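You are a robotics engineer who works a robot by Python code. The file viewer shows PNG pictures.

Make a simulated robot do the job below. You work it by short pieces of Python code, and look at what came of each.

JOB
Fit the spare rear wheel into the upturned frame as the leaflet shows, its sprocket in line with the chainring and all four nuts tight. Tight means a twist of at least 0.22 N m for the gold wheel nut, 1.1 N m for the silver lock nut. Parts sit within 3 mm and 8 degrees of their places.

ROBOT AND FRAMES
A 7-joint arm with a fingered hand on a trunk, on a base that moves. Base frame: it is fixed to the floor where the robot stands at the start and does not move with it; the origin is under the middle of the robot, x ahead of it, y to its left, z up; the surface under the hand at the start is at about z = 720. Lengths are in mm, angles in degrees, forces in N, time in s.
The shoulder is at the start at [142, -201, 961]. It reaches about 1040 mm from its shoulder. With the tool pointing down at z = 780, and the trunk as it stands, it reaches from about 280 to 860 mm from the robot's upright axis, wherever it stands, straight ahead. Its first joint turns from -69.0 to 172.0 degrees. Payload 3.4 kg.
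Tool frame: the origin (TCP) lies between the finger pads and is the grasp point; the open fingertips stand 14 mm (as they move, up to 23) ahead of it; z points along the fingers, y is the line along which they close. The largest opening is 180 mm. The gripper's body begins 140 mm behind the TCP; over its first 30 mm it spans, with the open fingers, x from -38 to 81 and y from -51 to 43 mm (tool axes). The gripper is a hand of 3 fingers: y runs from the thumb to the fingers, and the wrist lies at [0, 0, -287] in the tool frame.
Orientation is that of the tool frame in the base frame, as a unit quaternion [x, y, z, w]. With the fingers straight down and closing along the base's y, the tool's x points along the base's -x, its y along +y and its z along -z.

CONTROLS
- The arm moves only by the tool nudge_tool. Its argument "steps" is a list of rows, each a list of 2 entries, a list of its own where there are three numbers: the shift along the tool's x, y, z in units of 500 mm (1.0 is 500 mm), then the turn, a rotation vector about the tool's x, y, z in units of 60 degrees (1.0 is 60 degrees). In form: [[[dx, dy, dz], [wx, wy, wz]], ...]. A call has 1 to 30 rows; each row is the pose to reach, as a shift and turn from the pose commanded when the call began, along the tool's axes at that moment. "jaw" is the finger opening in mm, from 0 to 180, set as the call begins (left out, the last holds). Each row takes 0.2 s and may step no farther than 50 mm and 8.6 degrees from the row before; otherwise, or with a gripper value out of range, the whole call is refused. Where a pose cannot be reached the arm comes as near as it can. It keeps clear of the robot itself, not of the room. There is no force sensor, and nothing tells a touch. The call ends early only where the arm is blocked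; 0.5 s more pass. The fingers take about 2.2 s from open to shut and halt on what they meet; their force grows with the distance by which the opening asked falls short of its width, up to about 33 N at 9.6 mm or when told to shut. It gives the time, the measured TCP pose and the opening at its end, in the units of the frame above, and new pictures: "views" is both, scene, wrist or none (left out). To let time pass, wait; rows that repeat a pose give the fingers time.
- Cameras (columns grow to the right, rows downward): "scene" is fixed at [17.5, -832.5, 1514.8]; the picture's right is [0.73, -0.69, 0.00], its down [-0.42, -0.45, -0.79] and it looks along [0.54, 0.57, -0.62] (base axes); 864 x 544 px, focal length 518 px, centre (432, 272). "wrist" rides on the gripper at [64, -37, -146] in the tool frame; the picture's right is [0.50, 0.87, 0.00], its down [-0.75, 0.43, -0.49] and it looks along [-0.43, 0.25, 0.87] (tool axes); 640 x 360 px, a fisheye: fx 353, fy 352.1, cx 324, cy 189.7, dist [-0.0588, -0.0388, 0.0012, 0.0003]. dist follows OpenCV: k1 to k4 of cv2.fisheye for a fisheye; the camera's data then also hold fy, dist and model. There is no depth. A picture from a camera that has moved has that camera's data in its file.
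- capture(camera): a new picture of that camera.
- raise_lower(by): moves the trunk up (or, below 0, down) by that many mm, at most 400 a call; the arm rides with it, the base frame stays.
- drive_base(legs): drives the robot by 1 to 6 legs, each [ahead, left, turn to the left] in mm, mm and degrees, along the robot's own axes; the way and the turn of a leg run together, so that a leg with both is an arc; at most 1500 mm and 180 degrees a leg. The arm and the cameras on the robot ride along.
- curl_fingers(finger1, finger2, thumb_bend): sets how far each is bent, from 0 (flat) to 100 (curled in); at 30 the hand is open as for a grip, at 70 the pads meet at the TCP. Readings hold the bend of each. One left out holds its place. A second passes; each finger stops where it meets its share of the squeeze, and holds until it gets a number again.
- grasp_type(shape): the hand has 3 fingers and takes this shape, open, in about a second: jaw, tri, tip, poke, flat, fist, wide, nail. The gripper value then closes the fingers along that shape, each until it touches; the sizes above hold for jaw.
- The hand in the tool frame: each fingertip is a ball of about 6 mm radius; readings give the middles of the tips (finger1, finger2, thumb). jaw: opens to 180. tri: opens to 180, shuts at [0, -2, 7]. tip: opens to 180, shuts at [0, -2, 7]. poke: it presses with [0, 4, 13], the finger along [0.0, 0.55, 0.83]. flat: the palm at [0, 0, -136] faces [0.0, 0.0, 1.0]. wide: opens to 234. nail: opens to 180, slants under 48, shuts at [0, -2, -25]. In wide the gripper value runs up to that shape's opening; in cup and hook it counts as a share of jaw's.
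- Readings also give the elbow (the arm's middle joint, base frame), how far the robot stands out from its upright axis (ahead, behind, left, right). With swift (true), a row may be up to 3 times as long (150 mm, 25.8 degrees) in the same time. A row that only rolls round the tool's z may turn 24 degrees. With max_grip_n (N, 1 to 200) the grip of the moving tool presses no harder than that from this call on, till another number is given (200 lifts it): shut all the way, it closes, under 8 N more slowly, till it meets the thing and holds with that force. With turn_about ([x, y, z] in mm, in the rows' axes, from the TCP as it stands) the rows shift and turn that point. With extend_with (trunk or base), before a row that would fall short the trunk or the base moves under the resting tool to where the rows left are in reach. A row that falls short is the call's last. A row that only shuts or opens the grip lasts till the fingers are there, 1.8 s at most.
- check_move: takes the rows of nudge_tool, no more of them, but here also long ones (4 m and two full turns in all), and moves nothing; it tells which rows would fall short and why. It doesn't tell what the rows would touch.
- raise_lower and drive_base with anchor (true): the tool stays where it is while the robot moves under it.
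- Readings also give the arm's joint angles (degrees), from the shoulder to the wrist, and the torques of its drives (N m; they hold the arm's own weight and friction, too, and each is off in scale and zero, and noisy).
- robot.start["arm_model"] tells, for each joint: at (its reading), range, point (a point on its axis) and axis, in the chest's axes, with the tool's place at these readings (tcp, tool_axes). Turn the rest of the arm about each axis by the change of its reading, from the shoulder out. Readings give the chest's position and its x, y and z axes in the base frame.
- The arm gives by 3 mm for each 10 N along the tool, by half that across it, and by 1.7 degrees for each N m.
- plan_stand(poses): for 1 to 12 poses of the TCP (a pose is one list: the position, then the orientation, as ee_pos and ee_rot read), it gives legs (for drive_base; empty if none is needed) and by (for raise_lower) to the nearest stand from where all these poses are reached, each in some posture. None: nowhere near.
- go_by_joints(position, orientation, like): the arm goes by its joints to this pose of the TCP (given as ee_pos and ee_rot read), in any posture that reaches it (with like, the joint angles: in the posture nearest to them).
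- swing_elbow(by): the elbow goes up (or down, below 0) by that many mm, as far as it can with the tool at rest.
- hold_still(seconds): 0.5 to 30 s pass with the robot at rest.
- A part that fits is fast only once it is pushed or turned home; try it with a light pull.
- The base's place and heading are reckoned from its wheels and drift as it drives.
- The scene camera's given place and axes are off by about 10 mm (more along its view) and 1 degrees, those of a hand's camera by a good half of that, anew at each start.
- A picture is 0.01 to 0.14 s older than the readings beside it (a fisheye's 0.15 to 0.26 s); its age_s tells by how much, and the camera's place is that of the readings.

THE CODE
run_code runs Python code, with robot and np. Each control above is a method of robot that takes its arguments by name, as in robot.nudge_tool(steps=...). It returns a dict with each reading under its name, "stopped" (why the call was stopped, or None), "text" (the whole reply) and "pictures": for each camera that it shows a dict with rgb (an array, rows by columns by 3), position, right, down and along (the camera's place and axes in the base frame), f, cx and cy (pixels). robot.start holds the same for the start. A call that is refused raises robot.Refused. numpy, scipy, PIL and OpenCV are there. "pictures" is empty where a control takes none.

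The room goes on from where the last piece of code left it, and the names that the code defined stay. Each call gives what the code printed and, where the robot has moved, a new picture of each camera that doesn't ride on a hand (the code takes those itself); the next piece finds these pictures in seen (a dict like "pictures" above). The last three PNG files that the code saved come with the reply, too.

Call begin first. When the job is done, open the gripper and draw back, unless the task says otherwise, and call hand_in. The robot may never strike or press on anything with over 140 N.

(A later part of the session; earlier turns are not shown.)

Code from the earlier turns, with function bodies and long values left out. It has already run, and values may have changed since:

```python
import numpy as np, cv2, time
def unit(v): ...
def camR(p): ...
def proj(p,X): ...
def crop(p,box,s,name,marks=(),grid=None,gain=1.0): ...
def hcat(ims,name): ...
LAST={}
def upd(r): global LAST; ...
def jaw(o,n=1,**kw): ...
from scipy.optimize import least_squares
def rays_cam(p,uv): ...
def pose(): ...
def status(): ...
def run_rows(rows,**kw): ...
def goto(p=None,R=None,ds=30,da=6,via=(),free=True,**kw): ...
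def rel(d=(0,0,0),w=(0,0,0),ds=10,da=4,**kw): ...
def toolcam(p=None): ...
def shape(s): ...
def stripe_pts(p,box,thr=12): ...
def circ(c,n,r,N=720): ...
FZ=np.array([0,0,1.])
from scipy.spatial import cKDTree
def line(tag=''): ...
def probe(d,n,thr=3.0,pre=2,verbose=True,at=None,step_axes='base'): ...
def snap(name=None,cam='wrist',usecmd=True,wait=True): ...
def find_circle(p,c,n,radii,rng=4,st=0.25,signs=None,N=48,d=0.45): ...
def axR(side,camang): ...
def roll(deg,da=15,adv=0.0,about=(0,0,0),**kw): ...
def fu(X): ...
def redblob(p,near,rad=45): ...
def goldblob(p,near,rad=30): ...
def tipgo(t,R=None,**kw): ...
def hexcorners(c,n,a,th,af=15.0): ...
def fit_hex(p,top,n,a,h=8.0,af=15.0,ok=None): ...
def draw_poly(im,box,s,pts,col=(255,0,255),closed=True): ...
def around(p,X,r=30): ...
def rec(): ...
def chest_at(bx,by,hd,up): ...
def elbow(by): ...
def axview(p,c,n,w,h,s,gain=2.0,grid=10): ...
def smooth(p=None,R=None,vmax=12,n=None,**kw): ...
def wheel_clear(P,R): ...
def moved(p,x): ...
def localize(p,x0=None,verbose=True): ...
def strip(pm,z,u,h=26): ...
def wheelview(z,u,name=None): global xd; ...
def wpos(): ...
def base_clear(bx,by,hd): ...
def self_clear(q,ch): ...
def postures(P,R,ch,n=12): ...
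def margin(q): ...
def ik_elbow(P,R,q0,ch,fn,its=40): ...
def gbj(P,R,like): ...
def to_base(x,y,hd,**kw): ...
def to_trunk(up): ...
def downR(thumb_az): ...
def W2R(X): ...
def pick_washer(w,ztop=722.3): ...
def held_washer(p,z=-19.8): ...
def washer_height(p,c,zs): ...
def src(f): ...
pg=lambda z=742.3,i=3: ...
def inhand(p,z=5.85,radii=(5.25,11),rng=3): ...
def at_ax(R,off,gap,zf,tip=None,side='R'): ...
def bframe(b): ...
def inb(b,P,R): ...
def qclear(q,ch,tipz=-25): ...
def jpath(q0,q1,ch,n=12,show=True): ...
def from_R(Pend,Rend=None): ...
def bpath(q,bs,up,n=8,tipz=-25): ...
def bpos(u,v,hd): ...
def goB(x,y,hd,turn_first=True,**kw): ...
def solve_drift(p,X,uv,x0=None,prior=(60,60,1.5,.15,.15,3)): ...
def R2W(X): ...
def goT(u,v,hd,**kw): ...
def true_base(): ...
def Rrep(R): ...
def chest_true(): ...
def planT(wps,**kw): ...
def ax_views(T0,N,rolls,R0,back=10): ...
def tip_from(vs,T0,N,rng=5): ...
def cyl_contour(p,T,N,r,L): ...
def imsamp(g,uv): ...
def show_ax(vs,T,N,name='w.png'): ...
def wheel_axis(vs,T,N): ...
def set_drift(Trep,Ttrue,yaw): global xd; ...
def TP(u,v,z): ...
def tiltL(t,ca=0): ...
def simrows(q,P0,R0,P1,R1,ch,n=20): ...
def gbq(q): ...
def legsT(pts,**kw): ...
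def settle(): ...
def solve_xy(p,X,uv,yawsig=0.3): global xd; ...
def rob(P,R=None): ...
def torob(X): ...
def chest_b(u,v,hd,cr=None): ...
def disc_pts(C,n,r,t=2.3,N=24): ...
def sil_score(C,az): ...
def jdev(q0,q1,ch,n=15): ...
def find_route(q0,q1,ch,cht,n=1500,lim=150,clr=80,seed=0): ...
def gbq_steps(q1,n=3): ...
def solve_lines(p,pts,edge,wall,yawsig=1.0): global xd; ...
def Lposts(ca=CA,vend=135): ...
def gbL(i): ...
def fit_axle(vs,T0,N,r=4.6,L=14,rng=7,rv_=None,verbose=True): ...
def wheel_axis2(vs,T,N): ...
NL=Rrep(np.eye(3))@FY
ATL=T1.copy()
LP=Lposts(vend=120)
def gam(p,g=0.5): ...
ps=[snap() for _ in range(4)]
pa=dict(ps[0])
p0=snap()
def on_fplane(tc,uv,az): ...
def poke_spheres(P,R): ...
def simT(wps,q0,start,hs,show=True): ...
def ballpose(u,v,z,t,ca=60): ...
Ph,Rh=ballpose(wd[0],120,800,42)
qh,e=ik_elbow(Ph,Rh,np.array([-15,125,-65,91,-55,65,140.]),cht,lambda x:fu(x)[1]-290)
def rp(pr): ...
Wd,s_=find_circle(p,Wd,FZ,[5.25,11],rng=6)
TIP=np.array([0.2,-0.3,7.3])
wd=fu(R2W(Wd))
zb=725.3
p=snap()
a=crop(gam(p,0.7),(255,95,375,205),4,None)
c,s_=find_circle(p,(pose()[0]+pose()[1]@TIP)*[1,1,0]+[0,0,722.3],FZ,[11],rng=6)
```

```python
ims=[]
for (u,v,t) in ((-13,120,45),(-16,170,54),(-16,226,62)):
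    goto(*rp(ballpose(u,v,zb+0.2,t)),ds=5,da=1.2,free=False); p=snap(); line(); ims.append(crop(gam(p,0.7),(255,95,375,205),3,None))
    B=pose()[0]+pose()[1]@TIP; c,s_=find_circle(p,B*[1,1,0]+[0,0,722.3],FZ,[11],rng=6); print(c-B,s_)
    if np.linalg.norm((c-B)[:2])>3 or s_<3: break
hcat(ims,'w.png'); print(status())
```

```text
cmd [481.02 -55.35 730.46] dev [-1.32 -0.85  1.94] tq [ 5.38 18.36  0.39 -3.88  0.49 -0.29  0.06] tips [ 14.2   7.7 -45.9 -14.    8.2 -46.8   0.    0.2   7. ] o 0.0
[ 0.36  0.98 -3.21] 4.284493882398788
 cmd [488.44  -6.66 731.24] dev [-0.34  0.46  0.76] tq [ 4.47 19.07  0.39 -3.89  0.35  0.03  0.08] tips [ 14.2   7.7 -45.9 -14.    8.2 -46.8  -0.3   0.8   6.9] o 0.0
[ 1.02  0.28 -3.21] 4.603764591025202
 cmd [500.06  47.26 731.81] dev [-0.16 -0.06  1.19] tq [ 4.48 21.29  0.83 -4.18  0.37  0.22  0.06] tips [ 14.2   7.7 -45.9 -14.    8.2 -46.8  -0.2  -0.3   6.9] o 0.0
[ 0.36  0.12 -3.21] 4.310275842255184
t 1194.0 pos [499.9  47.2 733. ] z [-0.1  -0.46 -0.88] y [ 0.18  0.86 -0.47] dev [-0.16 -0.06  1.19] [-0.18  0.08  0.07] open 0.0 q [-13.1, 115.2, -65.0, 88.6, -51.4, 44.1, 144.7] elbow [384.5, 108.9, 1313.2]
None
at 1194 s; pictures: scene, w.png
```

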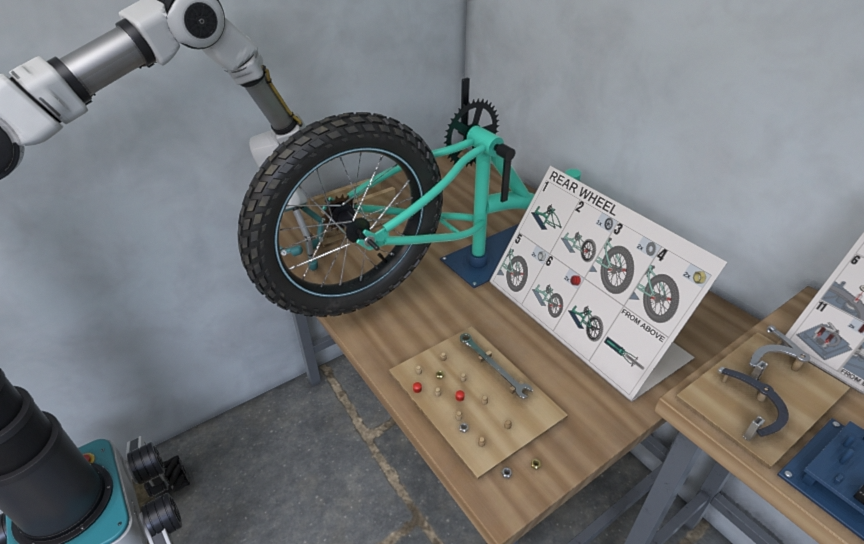

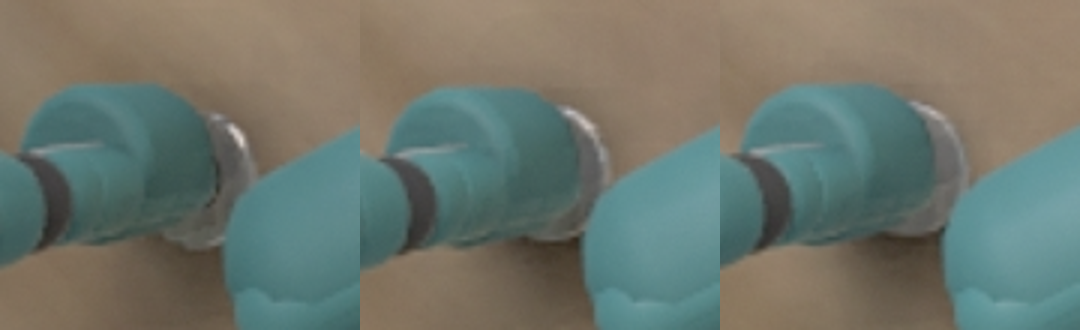

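```python
rel([0,0,25],ds=5); p=snap(); B=pose()[0]+pose()[1]@TIP
WS,s_=find_circle(p,B*[1,1,0]+[0,0,722.3],FZ,[5.25,11],rng=5); print(WS,s_)
def ring_tool(v,N,c0):
    """ring centre in the tool frame, from one picture (plane normal taken from the reported pose)"""
    sp=stripe_pts(v,(20,5,620,355),thr=8); ring=proj(v,circ(c0,N,154.6)); sp=sp[cKDTree(ring).query(sp)[0]<7]
    d=rays_cam(v,sp)@camR(v).T
    def res(c):
        t=((c-v['position'])@N)/(d@N); return np.linalg.norm(v['position']+d*t[:,None]-c,axis=1)-154.6
    c=np.array(c0)
    for fs in (3,1.0): c=least_squares(res,c,loss='cauchy',f_scale=fs).x
    return v['R'].T@(c-v['P']),len(sp),np.median(abs(res(c)))
pa['rgb']=pa['rgb'].astype(np.uint8)
for v in (p0,pa,*ps): print(ring_tool(v,NL,ATL-NL*87), v['R'].T@(ATL-v['P']))
hcat([crop(gam(p0,0.6),(285,150,335,200),14,None,grid=5),crop(gam(pa,0.6),(285,150,335,200),14,None,grid=5)],'w.png')
```

```text
[499.58  41.61 722.3 ] 4.986006528429199
(array([-0.46, -1.56, 67.67]), 1420, np.float64(0.8154173486888823)) [  0.4   -1.03 -19.57]
(array([-1.86, -0.94, 67.35]), 1457, np.float64(0.8434113118444486)) [ -1.4    0.66 -19.23]
(array([-1.85, -0.94, 67.36]), 1507, np.float64(0.8683335455467613)) [ -1.4    0.66 -19.23]
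(array([-1.82, -0.99, 67.31]), 1390, np.float64(0.80458153374164)) [ -1.4    0.66 -19.23]
(array([-1.87, -0.99, 67.31]), 1492, np.float64(0.8485678468813518)) [ -1.4    0.66 -19.23]
(array([-1.85, -0.91, 67.37]), 1362, np.float64(0.7828066556136832)) [ -1.4    0.66 -19.23]
at 1196 s; pictures: scene, w.png
```

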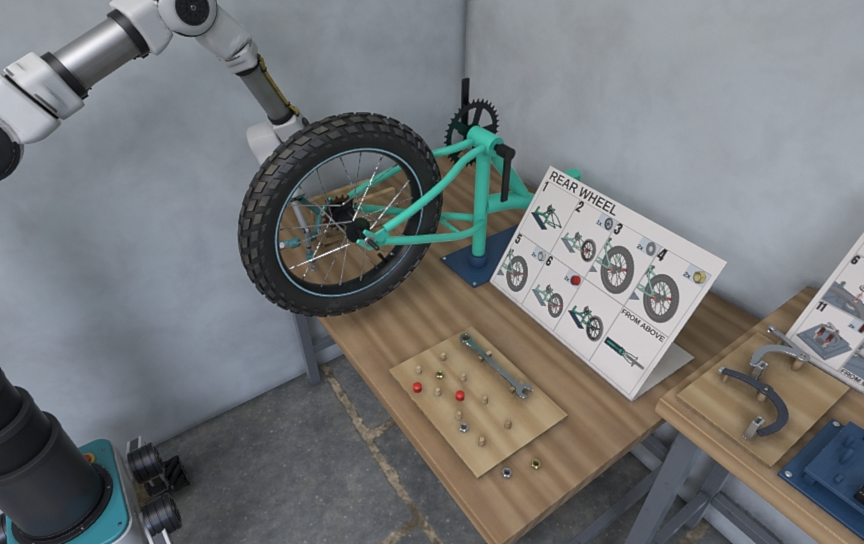

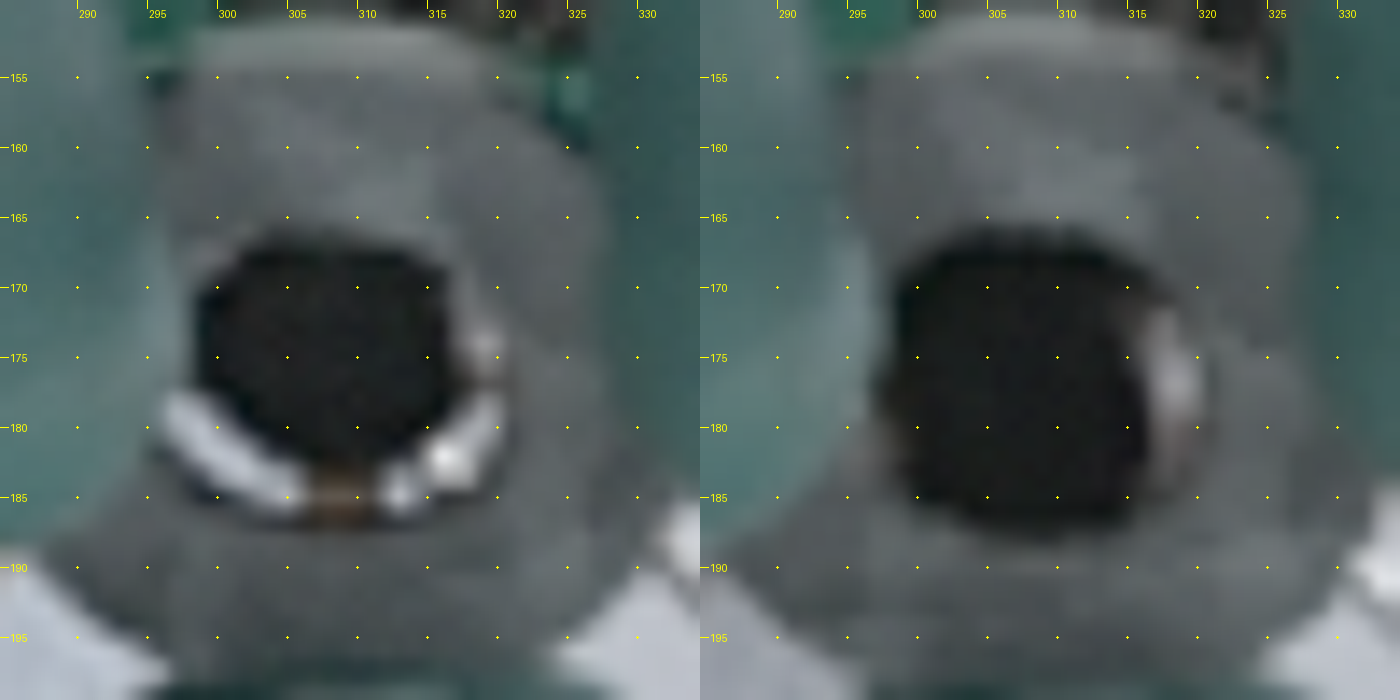

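```python
def arc_fit(tc,c0,r,a0,a1,kind,rng=2.5,st=0.08,d=0.35):
    """circle in the tool plane z=c0[2]; angles from the direction away from the camera"""
    e1=-unit([64,-37,0]); e2=np.array([0.5,0.866,0]); t=np.radians(np.concatenate([np.linspace(a,b,14) for a,b in zip(a0,a1)])); n=np.cos(t)[:,None]*e1+np.sin(t)[:,None]*e2
    a,b=np.meshgrid(np.arange(-rng,rng+1e-6,st),np.arange(-rng,rng+1e-6,st)); D=np.array(c0)+a.reshape(-1,1)*e1+b.reshape(-1,1)*e2
    g=(255*(tc['rgb'].astype(np.float32)/255)**0.6); o=imsamp(g,proj(tc,(D[:,None]+n*(r+d)).reshape(-1,3))); i=imsamp(g,proj(tc,(D[:,None]+n*(r-d)).reshape(-1,3)))
    if kind=='dark': s=np.clip((o-i).mean(1),-20,60)*np.exp(-np.maximum(i.max(1)-75,0)/25)
    else: s=np.sqrt(np.linalg.norm(o-i,axis=1))*6
    S=s.reshape(len(D),-1).mean(1); return D[S.argmax()],S.max()
def washer_in_hand(v,z=-19.8):
    tc=toolcam(v); c,_=held_washer(v)
    return c
def ins_measure(v,N,T,D0=67.5,zf=-17.8,show=None):
    rc=ring_tool(v,N,T-N*87)[0]; gap=rc[2]-D0; tc=toolcam(v)
    h0=np.array([0.0,-1.7,zf])
    h,s1=arc_fit(tc,h0,5.3,(-80,20),(-20,80),'any',rng=1.2)
    t,s2=arc_fit(tc,h+[0,0,gap],4.2,(-60,),(60,),'dark',rng=2.2)
    off=t-h; print('gap %.2f hole %s (%.0f) tip %s (%.0f) offset away-from-cam %.2f lateral %.2f'%(gap,np.round(h[:2],2),s1,np.round(t[:2],2),s2,off@-unit([64,-37,0]),off@[0.5,0.866,0]))
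    im=crop(gam(v,0.6),(285,148,335,198),12,show,marks=list(proj(tc,circ(h,[0,0,1],5.3,20)))+list(proj(tc,circ(t,[0,0,1],4.2,12))))
    return gap,off*[1,1,0],im
o1=ins_measure(p0,NL,ATL); o1[2].save('w.png')
```

```text
gap 0.17 hole [-0.2 -1.4] (61) tip [ 0.27 -1.63] (54) offset away-from-cam -0.52 lateral 0.04
at 1196 s; pictures: w.png
```

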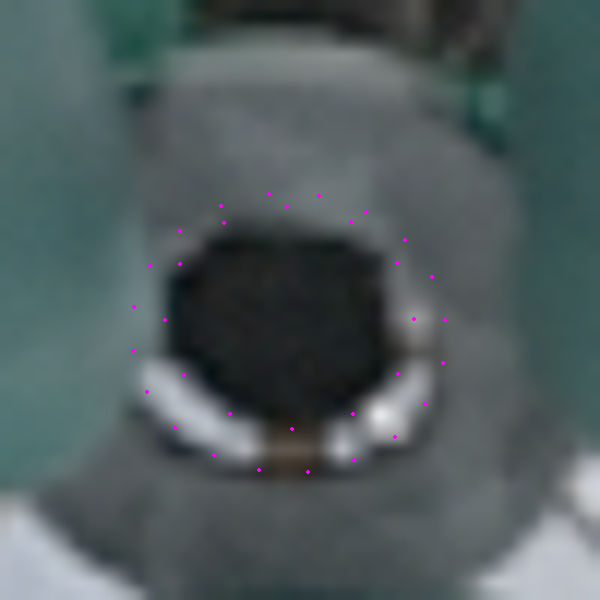

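```python
goto(*rp(ballpose(-16,215,850,62)),ds=15); roll(-120,da=15); print(status())
qn=np.array(LAST['joint angles']); print(jpath(qn,LP[1][0],chest_true(),show=False))
gbL(1); rel([0,0,10]); rel(NL*15); shape('nail'); jaw(32); gbL(1); gbL(0)
R_=pose()[1]; planT([(np.array([WS[0],WS[1],760]),R_),(np.array([WS[0],WS[1],702]),R_)],tipz=-25)
goto([WS[0],WS[1],760],ds=12); p=snap(); line()
WS,s_=find_circle(p,WS,FZ,[5.25,11],rng=6); print(WS,s_); crop(p,(0,0,640,360),1.2,'w.png',marks=[proj(p,WS)])
```

```text
t 1200.5 pos [497.6  36.8 856.5] z [-0.1  -0.46 -0.88] y [-0.94 -0.25  0.23] dev [-0.23  0.35  0.09] [ 0.04 -0.15 -0.07] open 0.0 q [20.1, 125.6, -76.9, 95.1, -64.9, 63.1, 27.1] elbow [337.1, 17.2, 1382.3]
None
{'palm': (130, 'wheel'), 'cam': (119, 'wheel'), 'fing': (33, 'wheel'), 'upper': (200, 'wall'), 'elbow': (155, 'wall'), 'fore': (146, 'wall'), 'wrist': (121, 'wall')}
t 1202.5 pos [489.9  24.4 865.5] z [-0.09 -0.4  -0.91] y [-0.94 -0.27  0.21] dev [-0.85  0.4   0.49] [-0.1   0.3   0.17] open 0.0 q [-11.5, 137.0, -81.2, 103.7, -23.9, 37.1, -3.7] elbow [318.7, 146.0, 1436.6]
t 1208.3 pos [489.7  23.8 864.4] z [-0.09 -0.4  -0.91] y [-0.94 -0.27  0.21] dev [-1.05 -0.2  -0.61] [0.09 0.31 0.13] open 31.6 q [-11.4, 137.1, -81.1, 103.7, -24.1, 37.1, -3.5] elbow [313.7, 147.3, 1436.0]
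t 1210.4 pos [506.2  47.7 800.4] z [ 0. -0. -1.] y [-0.95 -0.31  0.  ] dev [-0.02 -0.59  0.39] [ 0.   -0.   -0.02] open 31.6 q [-8.8, 131.4, -91.5, 115.1, 42.5, 21.6, -71.1] elbow [336.2, 116.6, 1411.8]
ikerr 0.0 q [ -2. 117. -92. 110.  45.  11. -75.] {'palm': (70, 'wheel'), 'cam': (80, 'wheel'), 'fing': (0, 'table'), 'upper': (216, 'wheel'), 'elbow': (185, 'wheel'), 'fore': (70, 'wheel'), 'wrist': (46, 'wheel')}
 cmd [499.28  41.63 759.92] dev [-1.08  0.07 -0.42] tq [ 0.99 19.7  -1.29 -3.61  0.44 -0.05  0.05] tips [ 19.3  10.9 -24.4 -18.3  11.1 -25.3  -0.2 -22.8 -24.7] o 31.6
[498.83  41.75 722.3 ] 8.736385734384232
at 1212 s; pictures: scene, w.png
```

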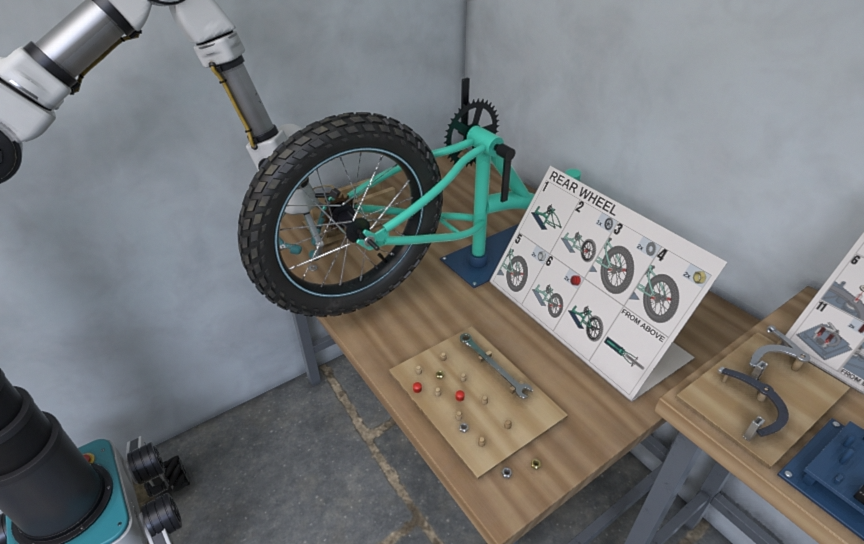

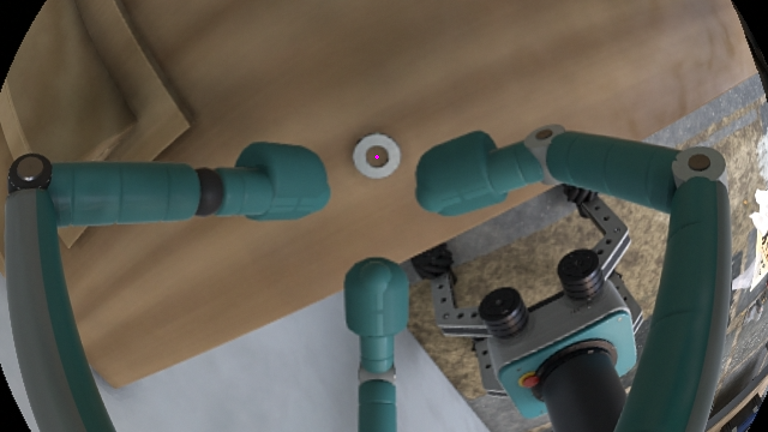

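```python
ok=pick_washer(WS[:2]); print(ok)
Rn=Rrep(axR('L',-60)); camdir=Rn@unit([64,-37,0]); lat=Rn@np.array([0.5,0.866,0])
def servo_ins(Pc,N,T,Rn,aim=(0.5,0.0),n=4,gap0=2.5,tol=0.25):
    """Pc: TCP at contact; returns the refined one"""
    camdir=Rn@unit([64,-37,0]); lat=Rn@np.array([0.5,0.866,0]); ims=[]
    for i in range(n):
        run_rows([(pose()[0]*0.5+(Pc+N*(gap0+7))*0.5,Rn),(Pc+N*(gap0+7),Rn)]+[(Pc+N*(gap0+k),Rn) for k in (5,3,1.3,0)])
        if LAST['opening']<12: print('LOST'); return None,ims
        v=snap(); gap,off,im=ins_measure(v,N,T); ims.append(im)
        e=np.array([off@-unit([64,-37,0])-aim[0],off@[0.5,0.866,0]-aim[1]])
        if np.abs(e).max()<tol and 1<gap<4: return Pc-N*(gap-gap0),ims
        Pc=Pc-camdir*e[0]*0.9+lat*e[1]*0.9-N*np.clip(gap-gap0,-3,3)*0.8
    return Pc,ims
if ok:
    P,R=pose(); goto([P[0],P[1],770],ds=12)
    for i in range(4):
        gbL(i)
        if LAST['opening']<12: print('LOST'); break
    else:
        Pc=np.array([486.86,-91.57,972.06])-NL*6-camdir*0.9-lat*0.3
        smooth(Pc+NL*11,Rn,vmax=8)
        Pc,ims=servo_ins(Pc,NL,ATL,Rn,n=3); hcat(ims,'w.png'); line()
```

```text
washer [498.8   41.51 722.3 ] 9.134353140563716
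off [ 0.13 -0.53  0.  ] 9.703472078415974
touch at [498.45  40.6  701.  ] F [ 0.89 -0.28  2.41] hist [-0.6, 0.2, -0.0, -0.5, 0.4, -0.7, -0.7, 2.4] dev [0.65 0.8  0.9 ]
in tool [ -0.45   0.5  -20.3 ] 9.862608016520689
 cmd [498.45  40.6  701.  ] dev [-0.45  0.8   2.  ] tq [ 0.4  19.25 -0.14 -2.88  0.36  0.07  0.09] tips [ 12.4   5.6 -24.8 -13.4   7.2 -24.7  -0.2 -12.8 -25.6] o 16.4
 cmd [498.45  40.6  717.  ] dev [ 0.55  0.3  -0.  ] tq [ 0.14 20.33 -0.47 -3.47  0.41 -0.09  0.05] tips [  5.2   1.2 -24.   -5.4   3.3 -23.5  -0.3  -5.5 -24.5] o 0.2
False
at 1226 s; pictures: scene, w.png
```

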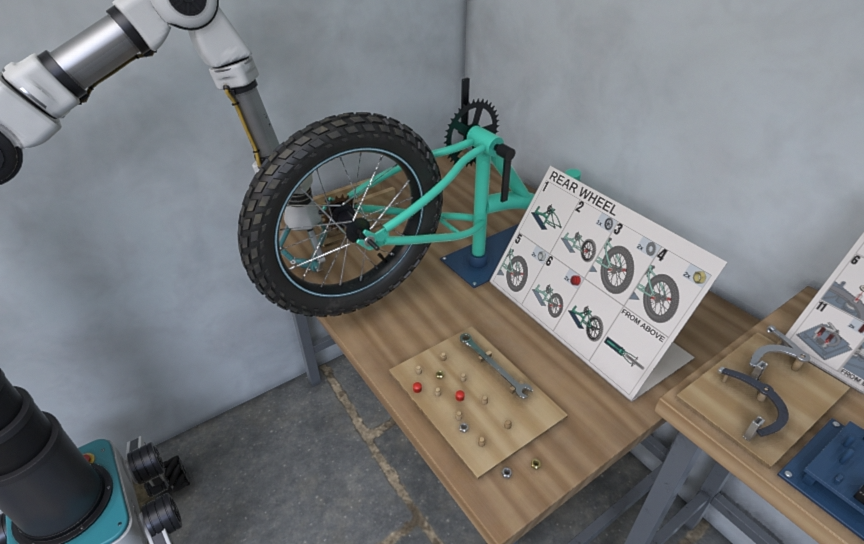

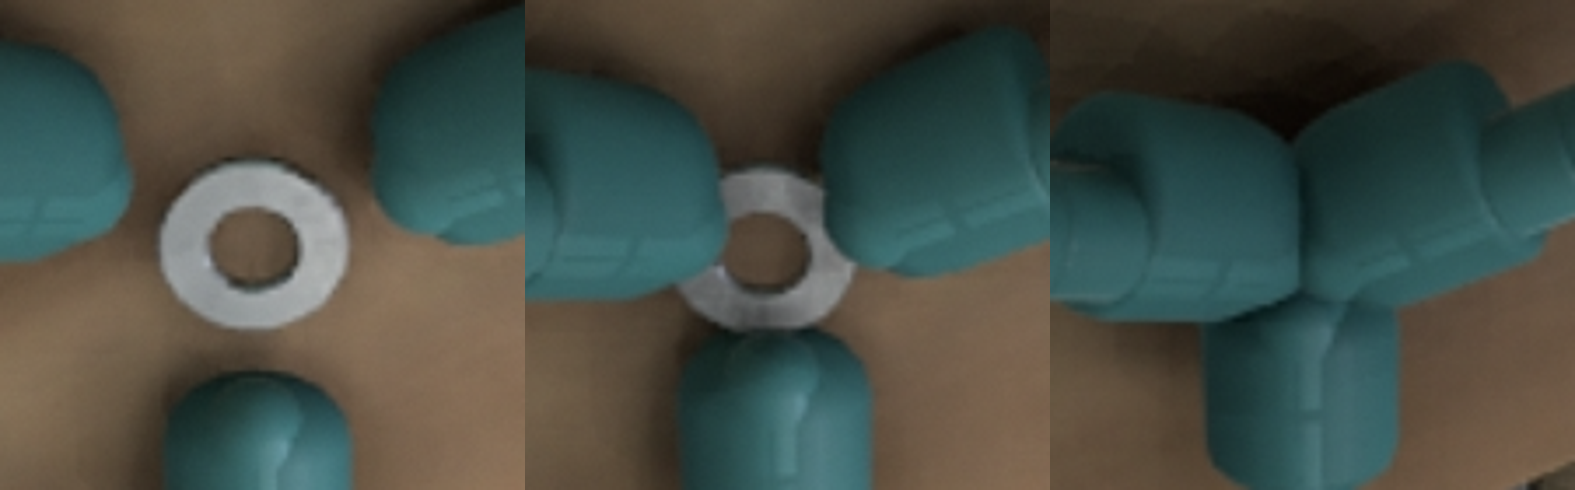

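```python
rel([0,0,8],ds=8); jaw(32); p=snap(); P=pose()[0]
WS,s_=find_circle(p,np.array([P[0],P[1],722.3]),FZ,[5.25,11],rng=12); print(WS,s_,WS-P)
crop(p,(200,80,430,260),3,'w.png',marks=[proj(p,WS)],gain=1.4)
```

```text
[493.64  49.61 722.3 ] 8.404676708074545 [-4.81  9.01 -2.7 ]
at 1228 s; pictures: scene, w.png
```

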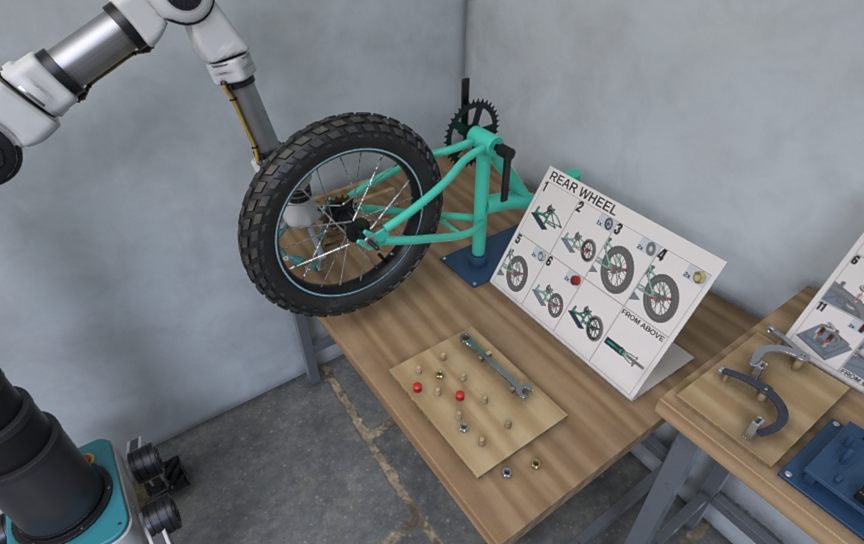

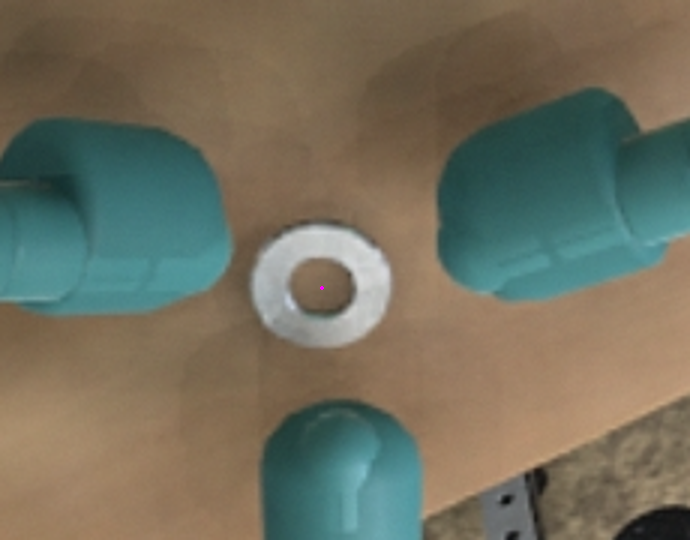

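```python
def pick_washer2(w,ztop=722.3,aim=(0.5,-0.4)):
    goto([w[0],w[1],ztop-12],ds=6,free=False); p=snap()
    cc,s_=find_circle(p,np.array([w[0],w[1],ztop]),FZ,[5.25,11],rng=4)
    if s_<5: return False
    rel((cc-p['P']-p['R']@[aim[0],aim[1],0])*[1,1,0])
    if probe([0,0,-0.8],18,thr=2.0) is None: return False
    for i in range(4):
        p=snap(); c2,s2=find_circle(toolcam(p),np.array([0,0,-20.3]),[0,0,1],[5.25,11],rng=4); e=c2[:2]-aim; print('in tool',c2,s2)
        if s2<5: return False
        if np.hypot(*e)<0.45: break
        P,R=pose(); d=R@[e[0],e[1],0]
        run_rows([(P+[0,0,4],R),(P+d+[0,0,6],R),(P+d+[0,0,4],R),(P+d+[0,0,2],R),(P+d+[0,0,0.7],R),(P+d,R)])
    else:
        if np.hypot(*e)>0.8: return False
    a=crop(p,(240,110,390,250),3,None)
    jaw(0,1,max_grip_n=5); b=crop(snap(),(240,110,390,250),3,None); line(); rel([0,0,16],ds=8); upd(robot.hold_still(seconds=1.5)); line(); p=snap(); print(held_washer(p))
    hcat([a,b,crop(p,(240,110,390,250),3,None)],'w0.png'); return LAST['opening']>14
def carry_and_servo():
    global Pc
    P,R=pose(); goto([P[0],P[1],770],ds=12)
    for i in range(4):
        gbL(i)
        if LAST['opening']<12: print('LOST'); return
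    Pc=np.array([486.86,-91.57,972.06])-NL*6-camdir*0.9-lat*0.3
    smooth(Pc+NL*11,Rn,vmax=8)
    Pc,ims=servo_ins(Pc,NL,ATL,Rn,n=3); hcat(ims,'w.png'); line()
ok=pick_washer2(WS[:2]); print(ok)
if ok: carry_and_servo()
```

```text
touch at [493.26  49.95 701.5 ] F [0.07 0.72 2.2 ] hist [-0.8, 0.7, 0.3, -0.4, -0.0, 0.5, -0.0, 1.6, 2.2] dev [-0.06  0.15 -0.3 ]
in tool [  0.07   0.43 -20.3 ] 8.983789581307018
in tool [  0.75  -0.91 -20.3 ] 9.23584973035069
in tool [  0.52   0.5  -20.3 ] 9.299554503988222
in tool [ -0.01  -0.66 -20.3 ] 9.062981813336933
 cmd [492.13  50.3  701.5 ] dev [-0.23  0.2   1.9 ] tq [ 0.19 18.69 -0.51 -2.76  0.3  -0.02  0.07] tips [ 11.8   7.3 -24.1 -12.7   6.3 -24.8  -0.7 -13.  -25.2] o 15.1
 cmd [492.13  50.3  717.5 ] dev [-0.33 -0.9  -0.4 ] tq [ 0.42 19.96 -0.58 -3.43  0.35 -0.03  0.03] tips [ 11.8   7.3 -24.1 -12.7   6.3 -24.8  -0.7 -13.  -25.2] o 14.9
(array([ -0.8,  -0.9, -19.8]), np.float64(6.453115425211627))
True
t 1250.3 pos [506.9  47.7 800. ] z [ 0. -0. -1.] y [-0.95 -0.31  0.  ] dev [ 0.68 -0.59 -0.01] [-0.16 -0.03 -0.02] open 14.9 q [-8.3, 131.5, -91.8, 114.9, 41.4, 21.4, -70.2] elbow [331.8, 117.9, 1413.4]
t 1252.6 pos [489.9  24.6 864.7] z [-0.09 -0.4  -0.91] y [-0.94 -0.26  0.2 ] dev [-0.85  0.6  -0.31] [ 0.08  0.06 -0.31] open 14.8 q [-12.0, 137.1, -81.3, 103.9, -22.9, 36.6, -4.1] elbow [316.8, 149.6, 1439.1]
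t 1254.2 pos [487.2 -16.8 924.5] z [-0.17 -0.8  -0.57] y [-0.91 -0.09  0.41] dev [-0.02 -0.65 -0.51] [ 0.01 -0.08 -0.19] open 14.8 q [-17.1, 130.9, -63.5, 91.9, -55.3, 70.4, 24.1] elbow [347.1, 164.6, 1398.4]
t 1255.8 pos [492.2 -62.3 969.9] z [-0.21 -0.98  0.  ] y [-0.85  0.18  0.5 ] dev [-0.2   1.    0.29] [-0.05  0.02  0.23] open 15.4 q [-35.6, 117.4, -45.5, 79.0, -74.2, 100.7, 30.4] elbow [390.9, 171.7, 1292.5]
gap 2.29 hole [-1.16 -1.95] (66) tip [-0.61 -1.39] (55) offset away-from-cam -0.20 lateral 0.76
gap 2.82 hole [-1.39 -2.19] (55) tip [-1.93 -1.92] (55) offset away-from-cam 0.60 lateral -0.04
 cmd [485.74 -94.74 972.26] dev [ 0.66 -0.06  0.54] tq [ 6.82 17.76 -0.89 -4.94 -0.14  0.62  0.03] tips [ 11.8   6.2 -25.3 -12.7   6.9 -25.1  -0.3 -14.2 -25.3] o 15.0
at 1262 s; pictures: scene, w0.png, w.png
```

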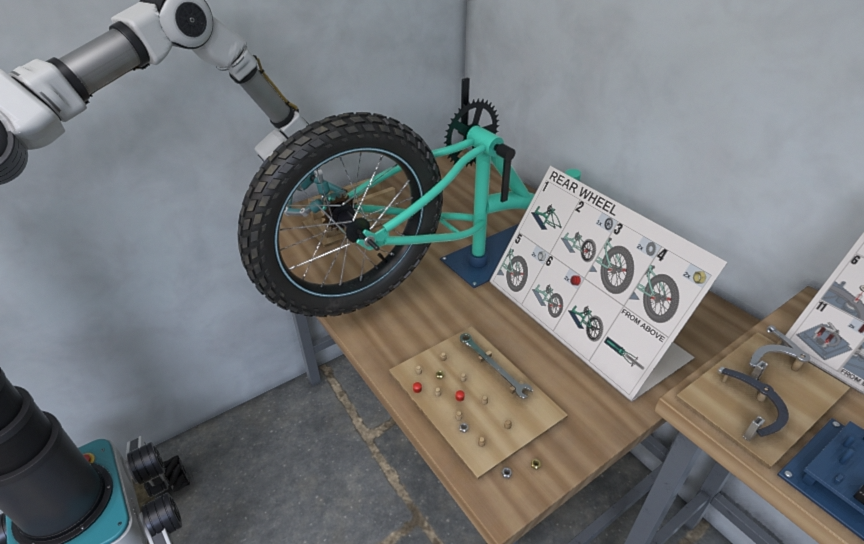

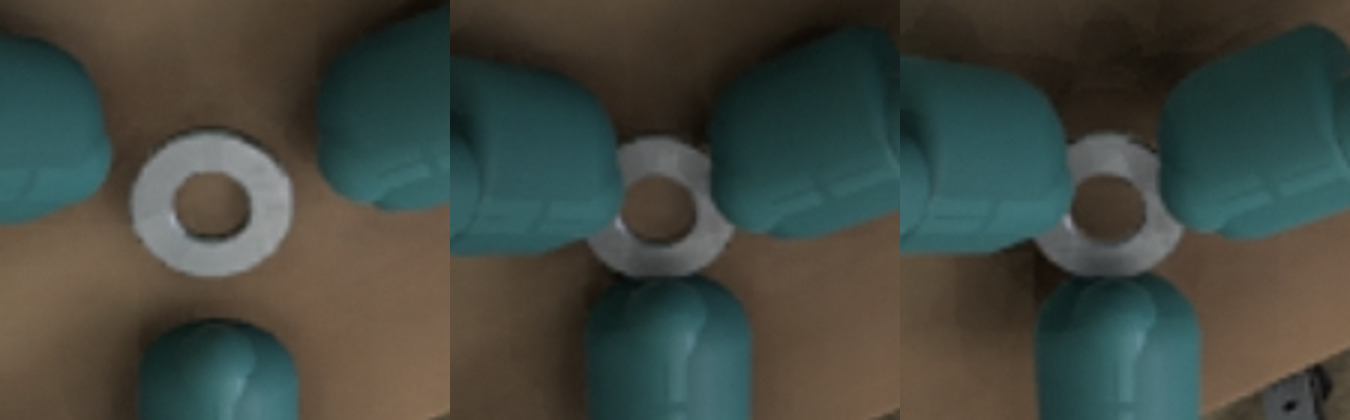

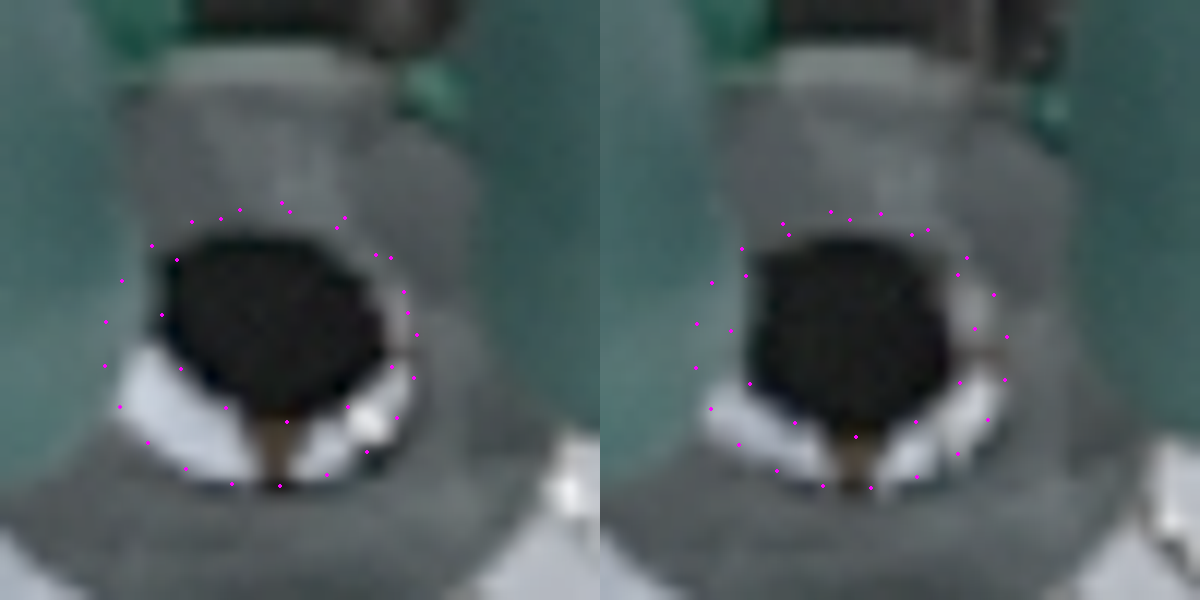

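```python
P=pose()[0]; run_rows([(P-NL*k,Rn) for k in (1.5,3,4.2)]); v=snap(); line(); g1=ring_tool(v,NL,ATL-NL*87)[0][2]-67.5; print('gap',g1)
ims=[crop(gam(v,0.6),(280,143,340,203),9,None)]
if g1<-0.8 and LAST['opening']>12:
    rel(-NL*1.5); v=snap(); line(); g2=ring_tool(v,NL,ATL-NL*87)[0][2]-67.5; print('gap',g2); ims.append(crop(gam(v,0.6),(280,143,340,203),9,None))
hcat(ims,'w.png')
```

```text
cmd [484.86 -98.85 972.26] dev [ 0.94  2.05 -1.66] tq [ 5.75 17.2  -1.12 -4.78 -0.37  0.59  0.1 ] tips [ 11.8   6.2 -25.3 -12.6   7.1 -25.5  -0.3 -14.2 -25.3] o 15.0
gap -0.031223095802133116
at 1263 s; pictures: scene, w.png
```

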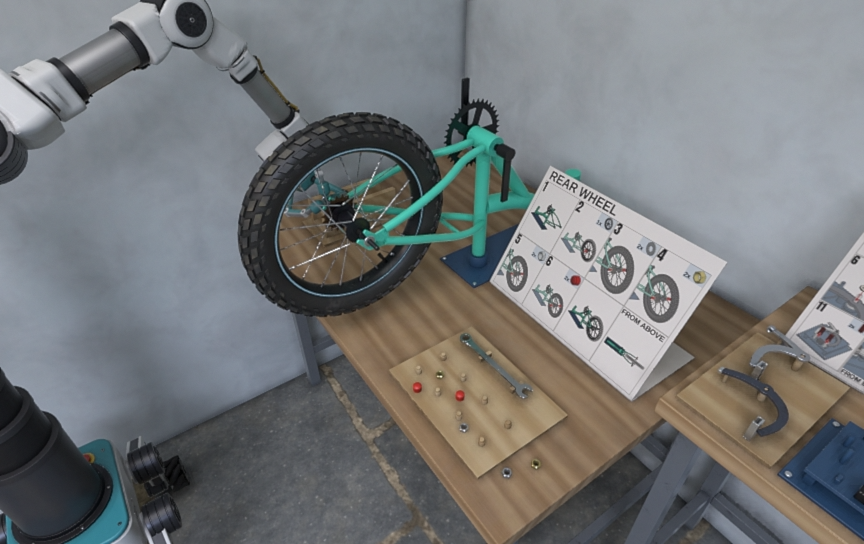

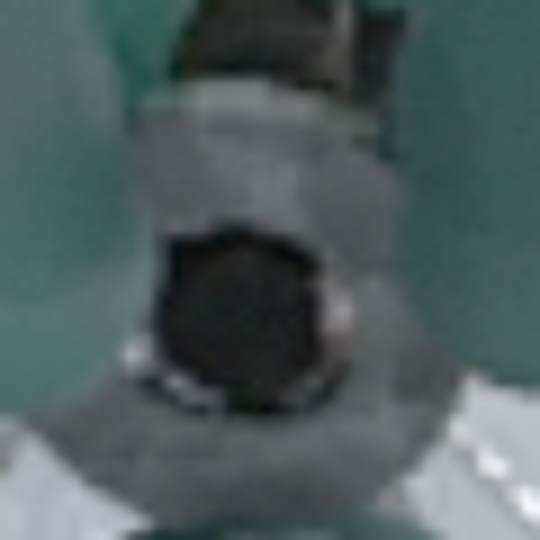

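```python
ims=[]
for i in range(4):
    rel(-camdir*0.4); v=snap(); gap,off,im=ins_measure(v,NL,ATL); ims.append(crop(gam(v,0.6),(285,150,335,200),7,None)); line()
    if gap<-0.6 or LAST['opening']<12 or off@-unit([64,-37,0])<-0.25: break
hcat(ims,'w.png')
```

```text
gap -0.11 hole [-0.18 -2.33] (38) tip [-1.37 -1.6 ] (25) offset away-from-cam 1.40 lateral 0.04
 cmd [484.52 -98.77 972.06] dev [ 1.38  1.87 -1.46] tq [ 5.95 16.82 -1.45 -4.93 -0.41  0.47  0.02] tips [ 11.5   6.5 -25.4 -13.    6.6 -24.9  -0.3 -14.2 -25.3] o 15.1
gap -0.46 hole [-0.12 -1.26] (49) tip [-1.01 -2.09] (55) offset away-from-cam 0.36 lateral -1.16
 cmd [484.18 -98.7  971.86] dev [-0.38  1.2  -0.66] tq [ 6.56 17.84 -1.16 -4.68 -0.08  0.65  0.08] tips [ 11.5   6.5 -25.4 -13.    6.6 -24.9  -0.3 -14.2 -25.3] o 15.3
gap -0.44 hole [-1.56 -2.  ] (57) tip [-0.83 -2.1 ] (56) offset away-from-cam -0.68 lateral 0.28
 cmd [483.84 -98.63 971.66] dev [-0.04  1.23 -0.46] tq [ 6.59 17.93 -1.12 -4.82 -0.06  0.66  0.11] tips [ 11.5   6.5 -25.4 -13.    6.6 -24.9  -0.3 -14.2 -25.3] o 15.3
at 1265 s; pictures: scene, w.png
```

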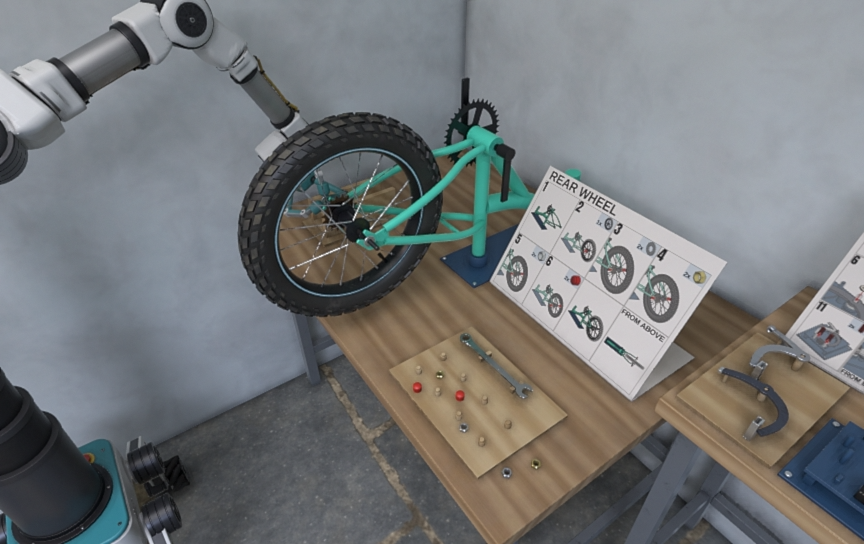

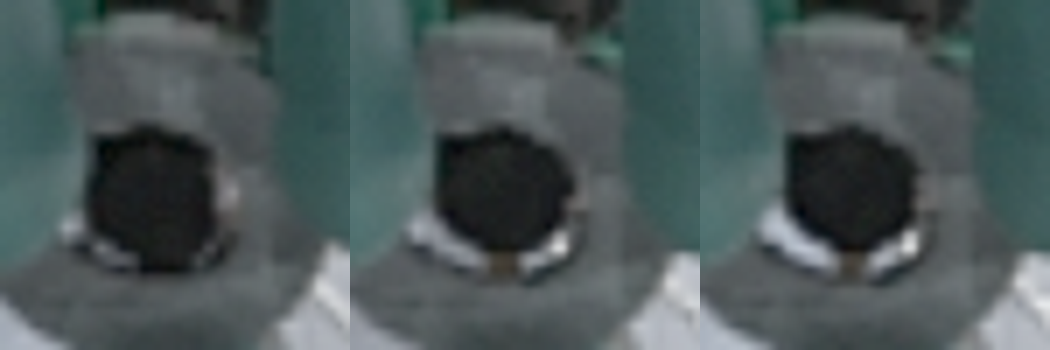

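```python
ims=[]; gp=-0.44; stall=0
for i in range(5):
    rel(-NL*1.0+(camdir*0.2 if i==0 else 0)); v=snap(); gap=ring_tool(v,NL,ATL-NL*87)[0][2]-67.5; print('gap',round(gap,2)); line(); ims.append(crop(gam(v,0.6),(285,150,335,205),6,None))
    stall=stall+1 if gap>gp-0.35 else 0; gp=gap
    if stall>=2 or LAST['opening']<12: break
hcat(ims,'w.png')
```

```text
gap -1.66
 cmd [483.8  -99.64 971.76] dev [ 0.1   0.04 -0.46] tq [ 6.65 17.71 -0.88 -4.95 -0.13  0.63  0.09] tips [ 11.5   6.5 -25.4 -13.    6.6 -24.9  -0.3 -14.2 -25.3] o 15.3
gap -2.33
 cmd [ 483.59 -100.62  971.76] dev [ 0.61  2.52 -0.26] tq [ 6.19 17.12 -0.94 -5.   -0.14  0.59  0.08] tips [ 11.5   6.5 -25.4 -13.    6.6 -24.9  -0.3 -14.2 -25.3] o 15.3
gap -3.69
 cmd [ 483.38 -101.6   971.76] dev [-0.88 -0.3  -0.16] tq [ 6.49 17.96 -1.3  -4.95 -0.12  0.6   0.04] tips [ 11.5   6.5 -25.4 -13.    6.6 -24.9  -0.3 -14.2 -25.3] o 15.3
gap -5.09
 cmd [ 483.17 -102.57  971.76] dev [-0.37 -0.53 -0.76] tq [ 6.27 17.92 -1.34 -4.9  -0.08  0.77  0.06] tips [ 12.    5.7 -24.3 -11.6   6.3 -25.6  -0.3 -14.2 -25.3] o 15.3
gap -5.53
 cmd [ 482.96 -103.55  971.76] dev [-0.26  1.35  0.44] tq [ 6.21 17.92 -1.4  -4.56 -0.23  0.89  0.07] tips [ 10.4   5.6 -25.3 -12.1   6.1 -24.5  -0.3 -14.2 -25.3] o 15.3
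at 1270 s; pictures: scene, w.png
```

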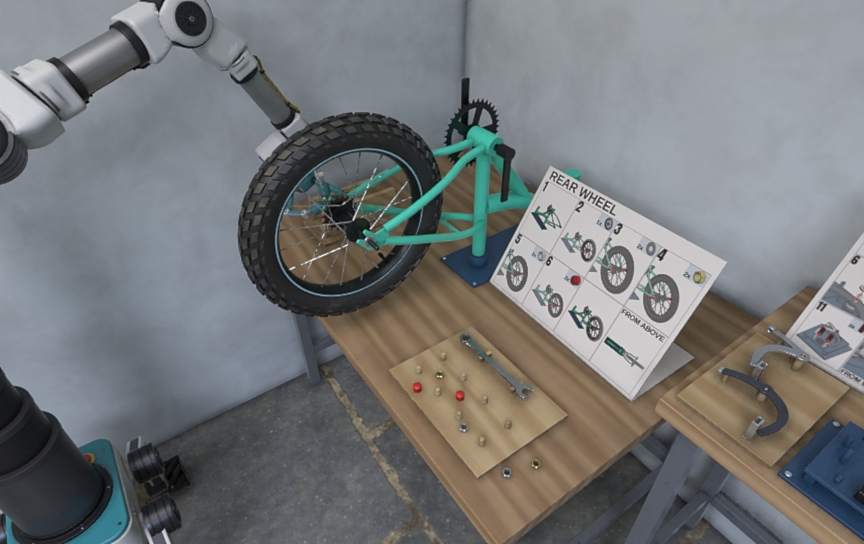

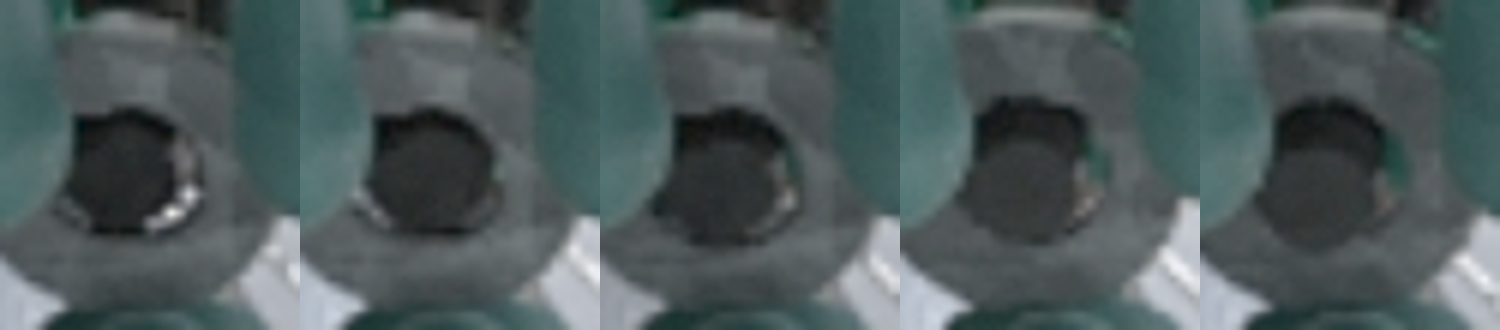

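```python
rel(-lat*0.5-NL*2); rel(-NL*15,ds=2.5); line()
r_=probe(-NL*1.0,14,thr=3.0); v=snap(); line(); print('depth',ring_tool(v,NL,ATL-NL*87)[0][2]-67.5)
a=crop(gam(v,0.7),(230,90,390,250),3,None)
rel(NL*1.2); jaw(30); line(); rel(NL*6,ds=3); jaw(36); rel(NL*30,ds=6); v=snap()
hcat([a,crop(gam(v,0.7),(240,70,390,220),3.2,None)],'w.png')
```

```text
cmd [ 479.62 -120.22  971.32] dev [1.28 1.32 0.48] tq [ 6.66 17.51 -1.68 -4.35 -0.17  0.57  0.17] tips [ 12.    6.2 -25.8 -12.1   6.1 -24.5   0.8 -12.5 -26.3] o 16.0
touch at [ 477.3  -130.98  971.32] F [1.39 4.35 0.52] hist [-0.3, -1.2, 0.5, -0.0, -0.2, -0.4, 1.6, 2.8, 4.5] dev [1.7  2.78 0.88]
 cmd [ 477.3  -130.98  971.32] dev [1.7  2.78 0.88] tq [ 5.01 16.25 -3.63 -4.13 -0.29  0.4   0.06] tips [ 10.3   6.  -24.9 -12.9   6.7 -25.7  -0.2 -12.6 -25.5] o 16.1
depth -31.617735050642068
 cmd [ 477.56 -129.8   971.32] dev [0.54 1.3  0.88] tq [ 5.13 17.68 -2.49 -4.4  -0.39  0.42  0.16] tips [ 18.1   9.9 -25.4 -17.7  10.1 -25.3  -0.2 -22.2 -24. ] o 31.7
at 1285 s; pictures: scene, w.png
```

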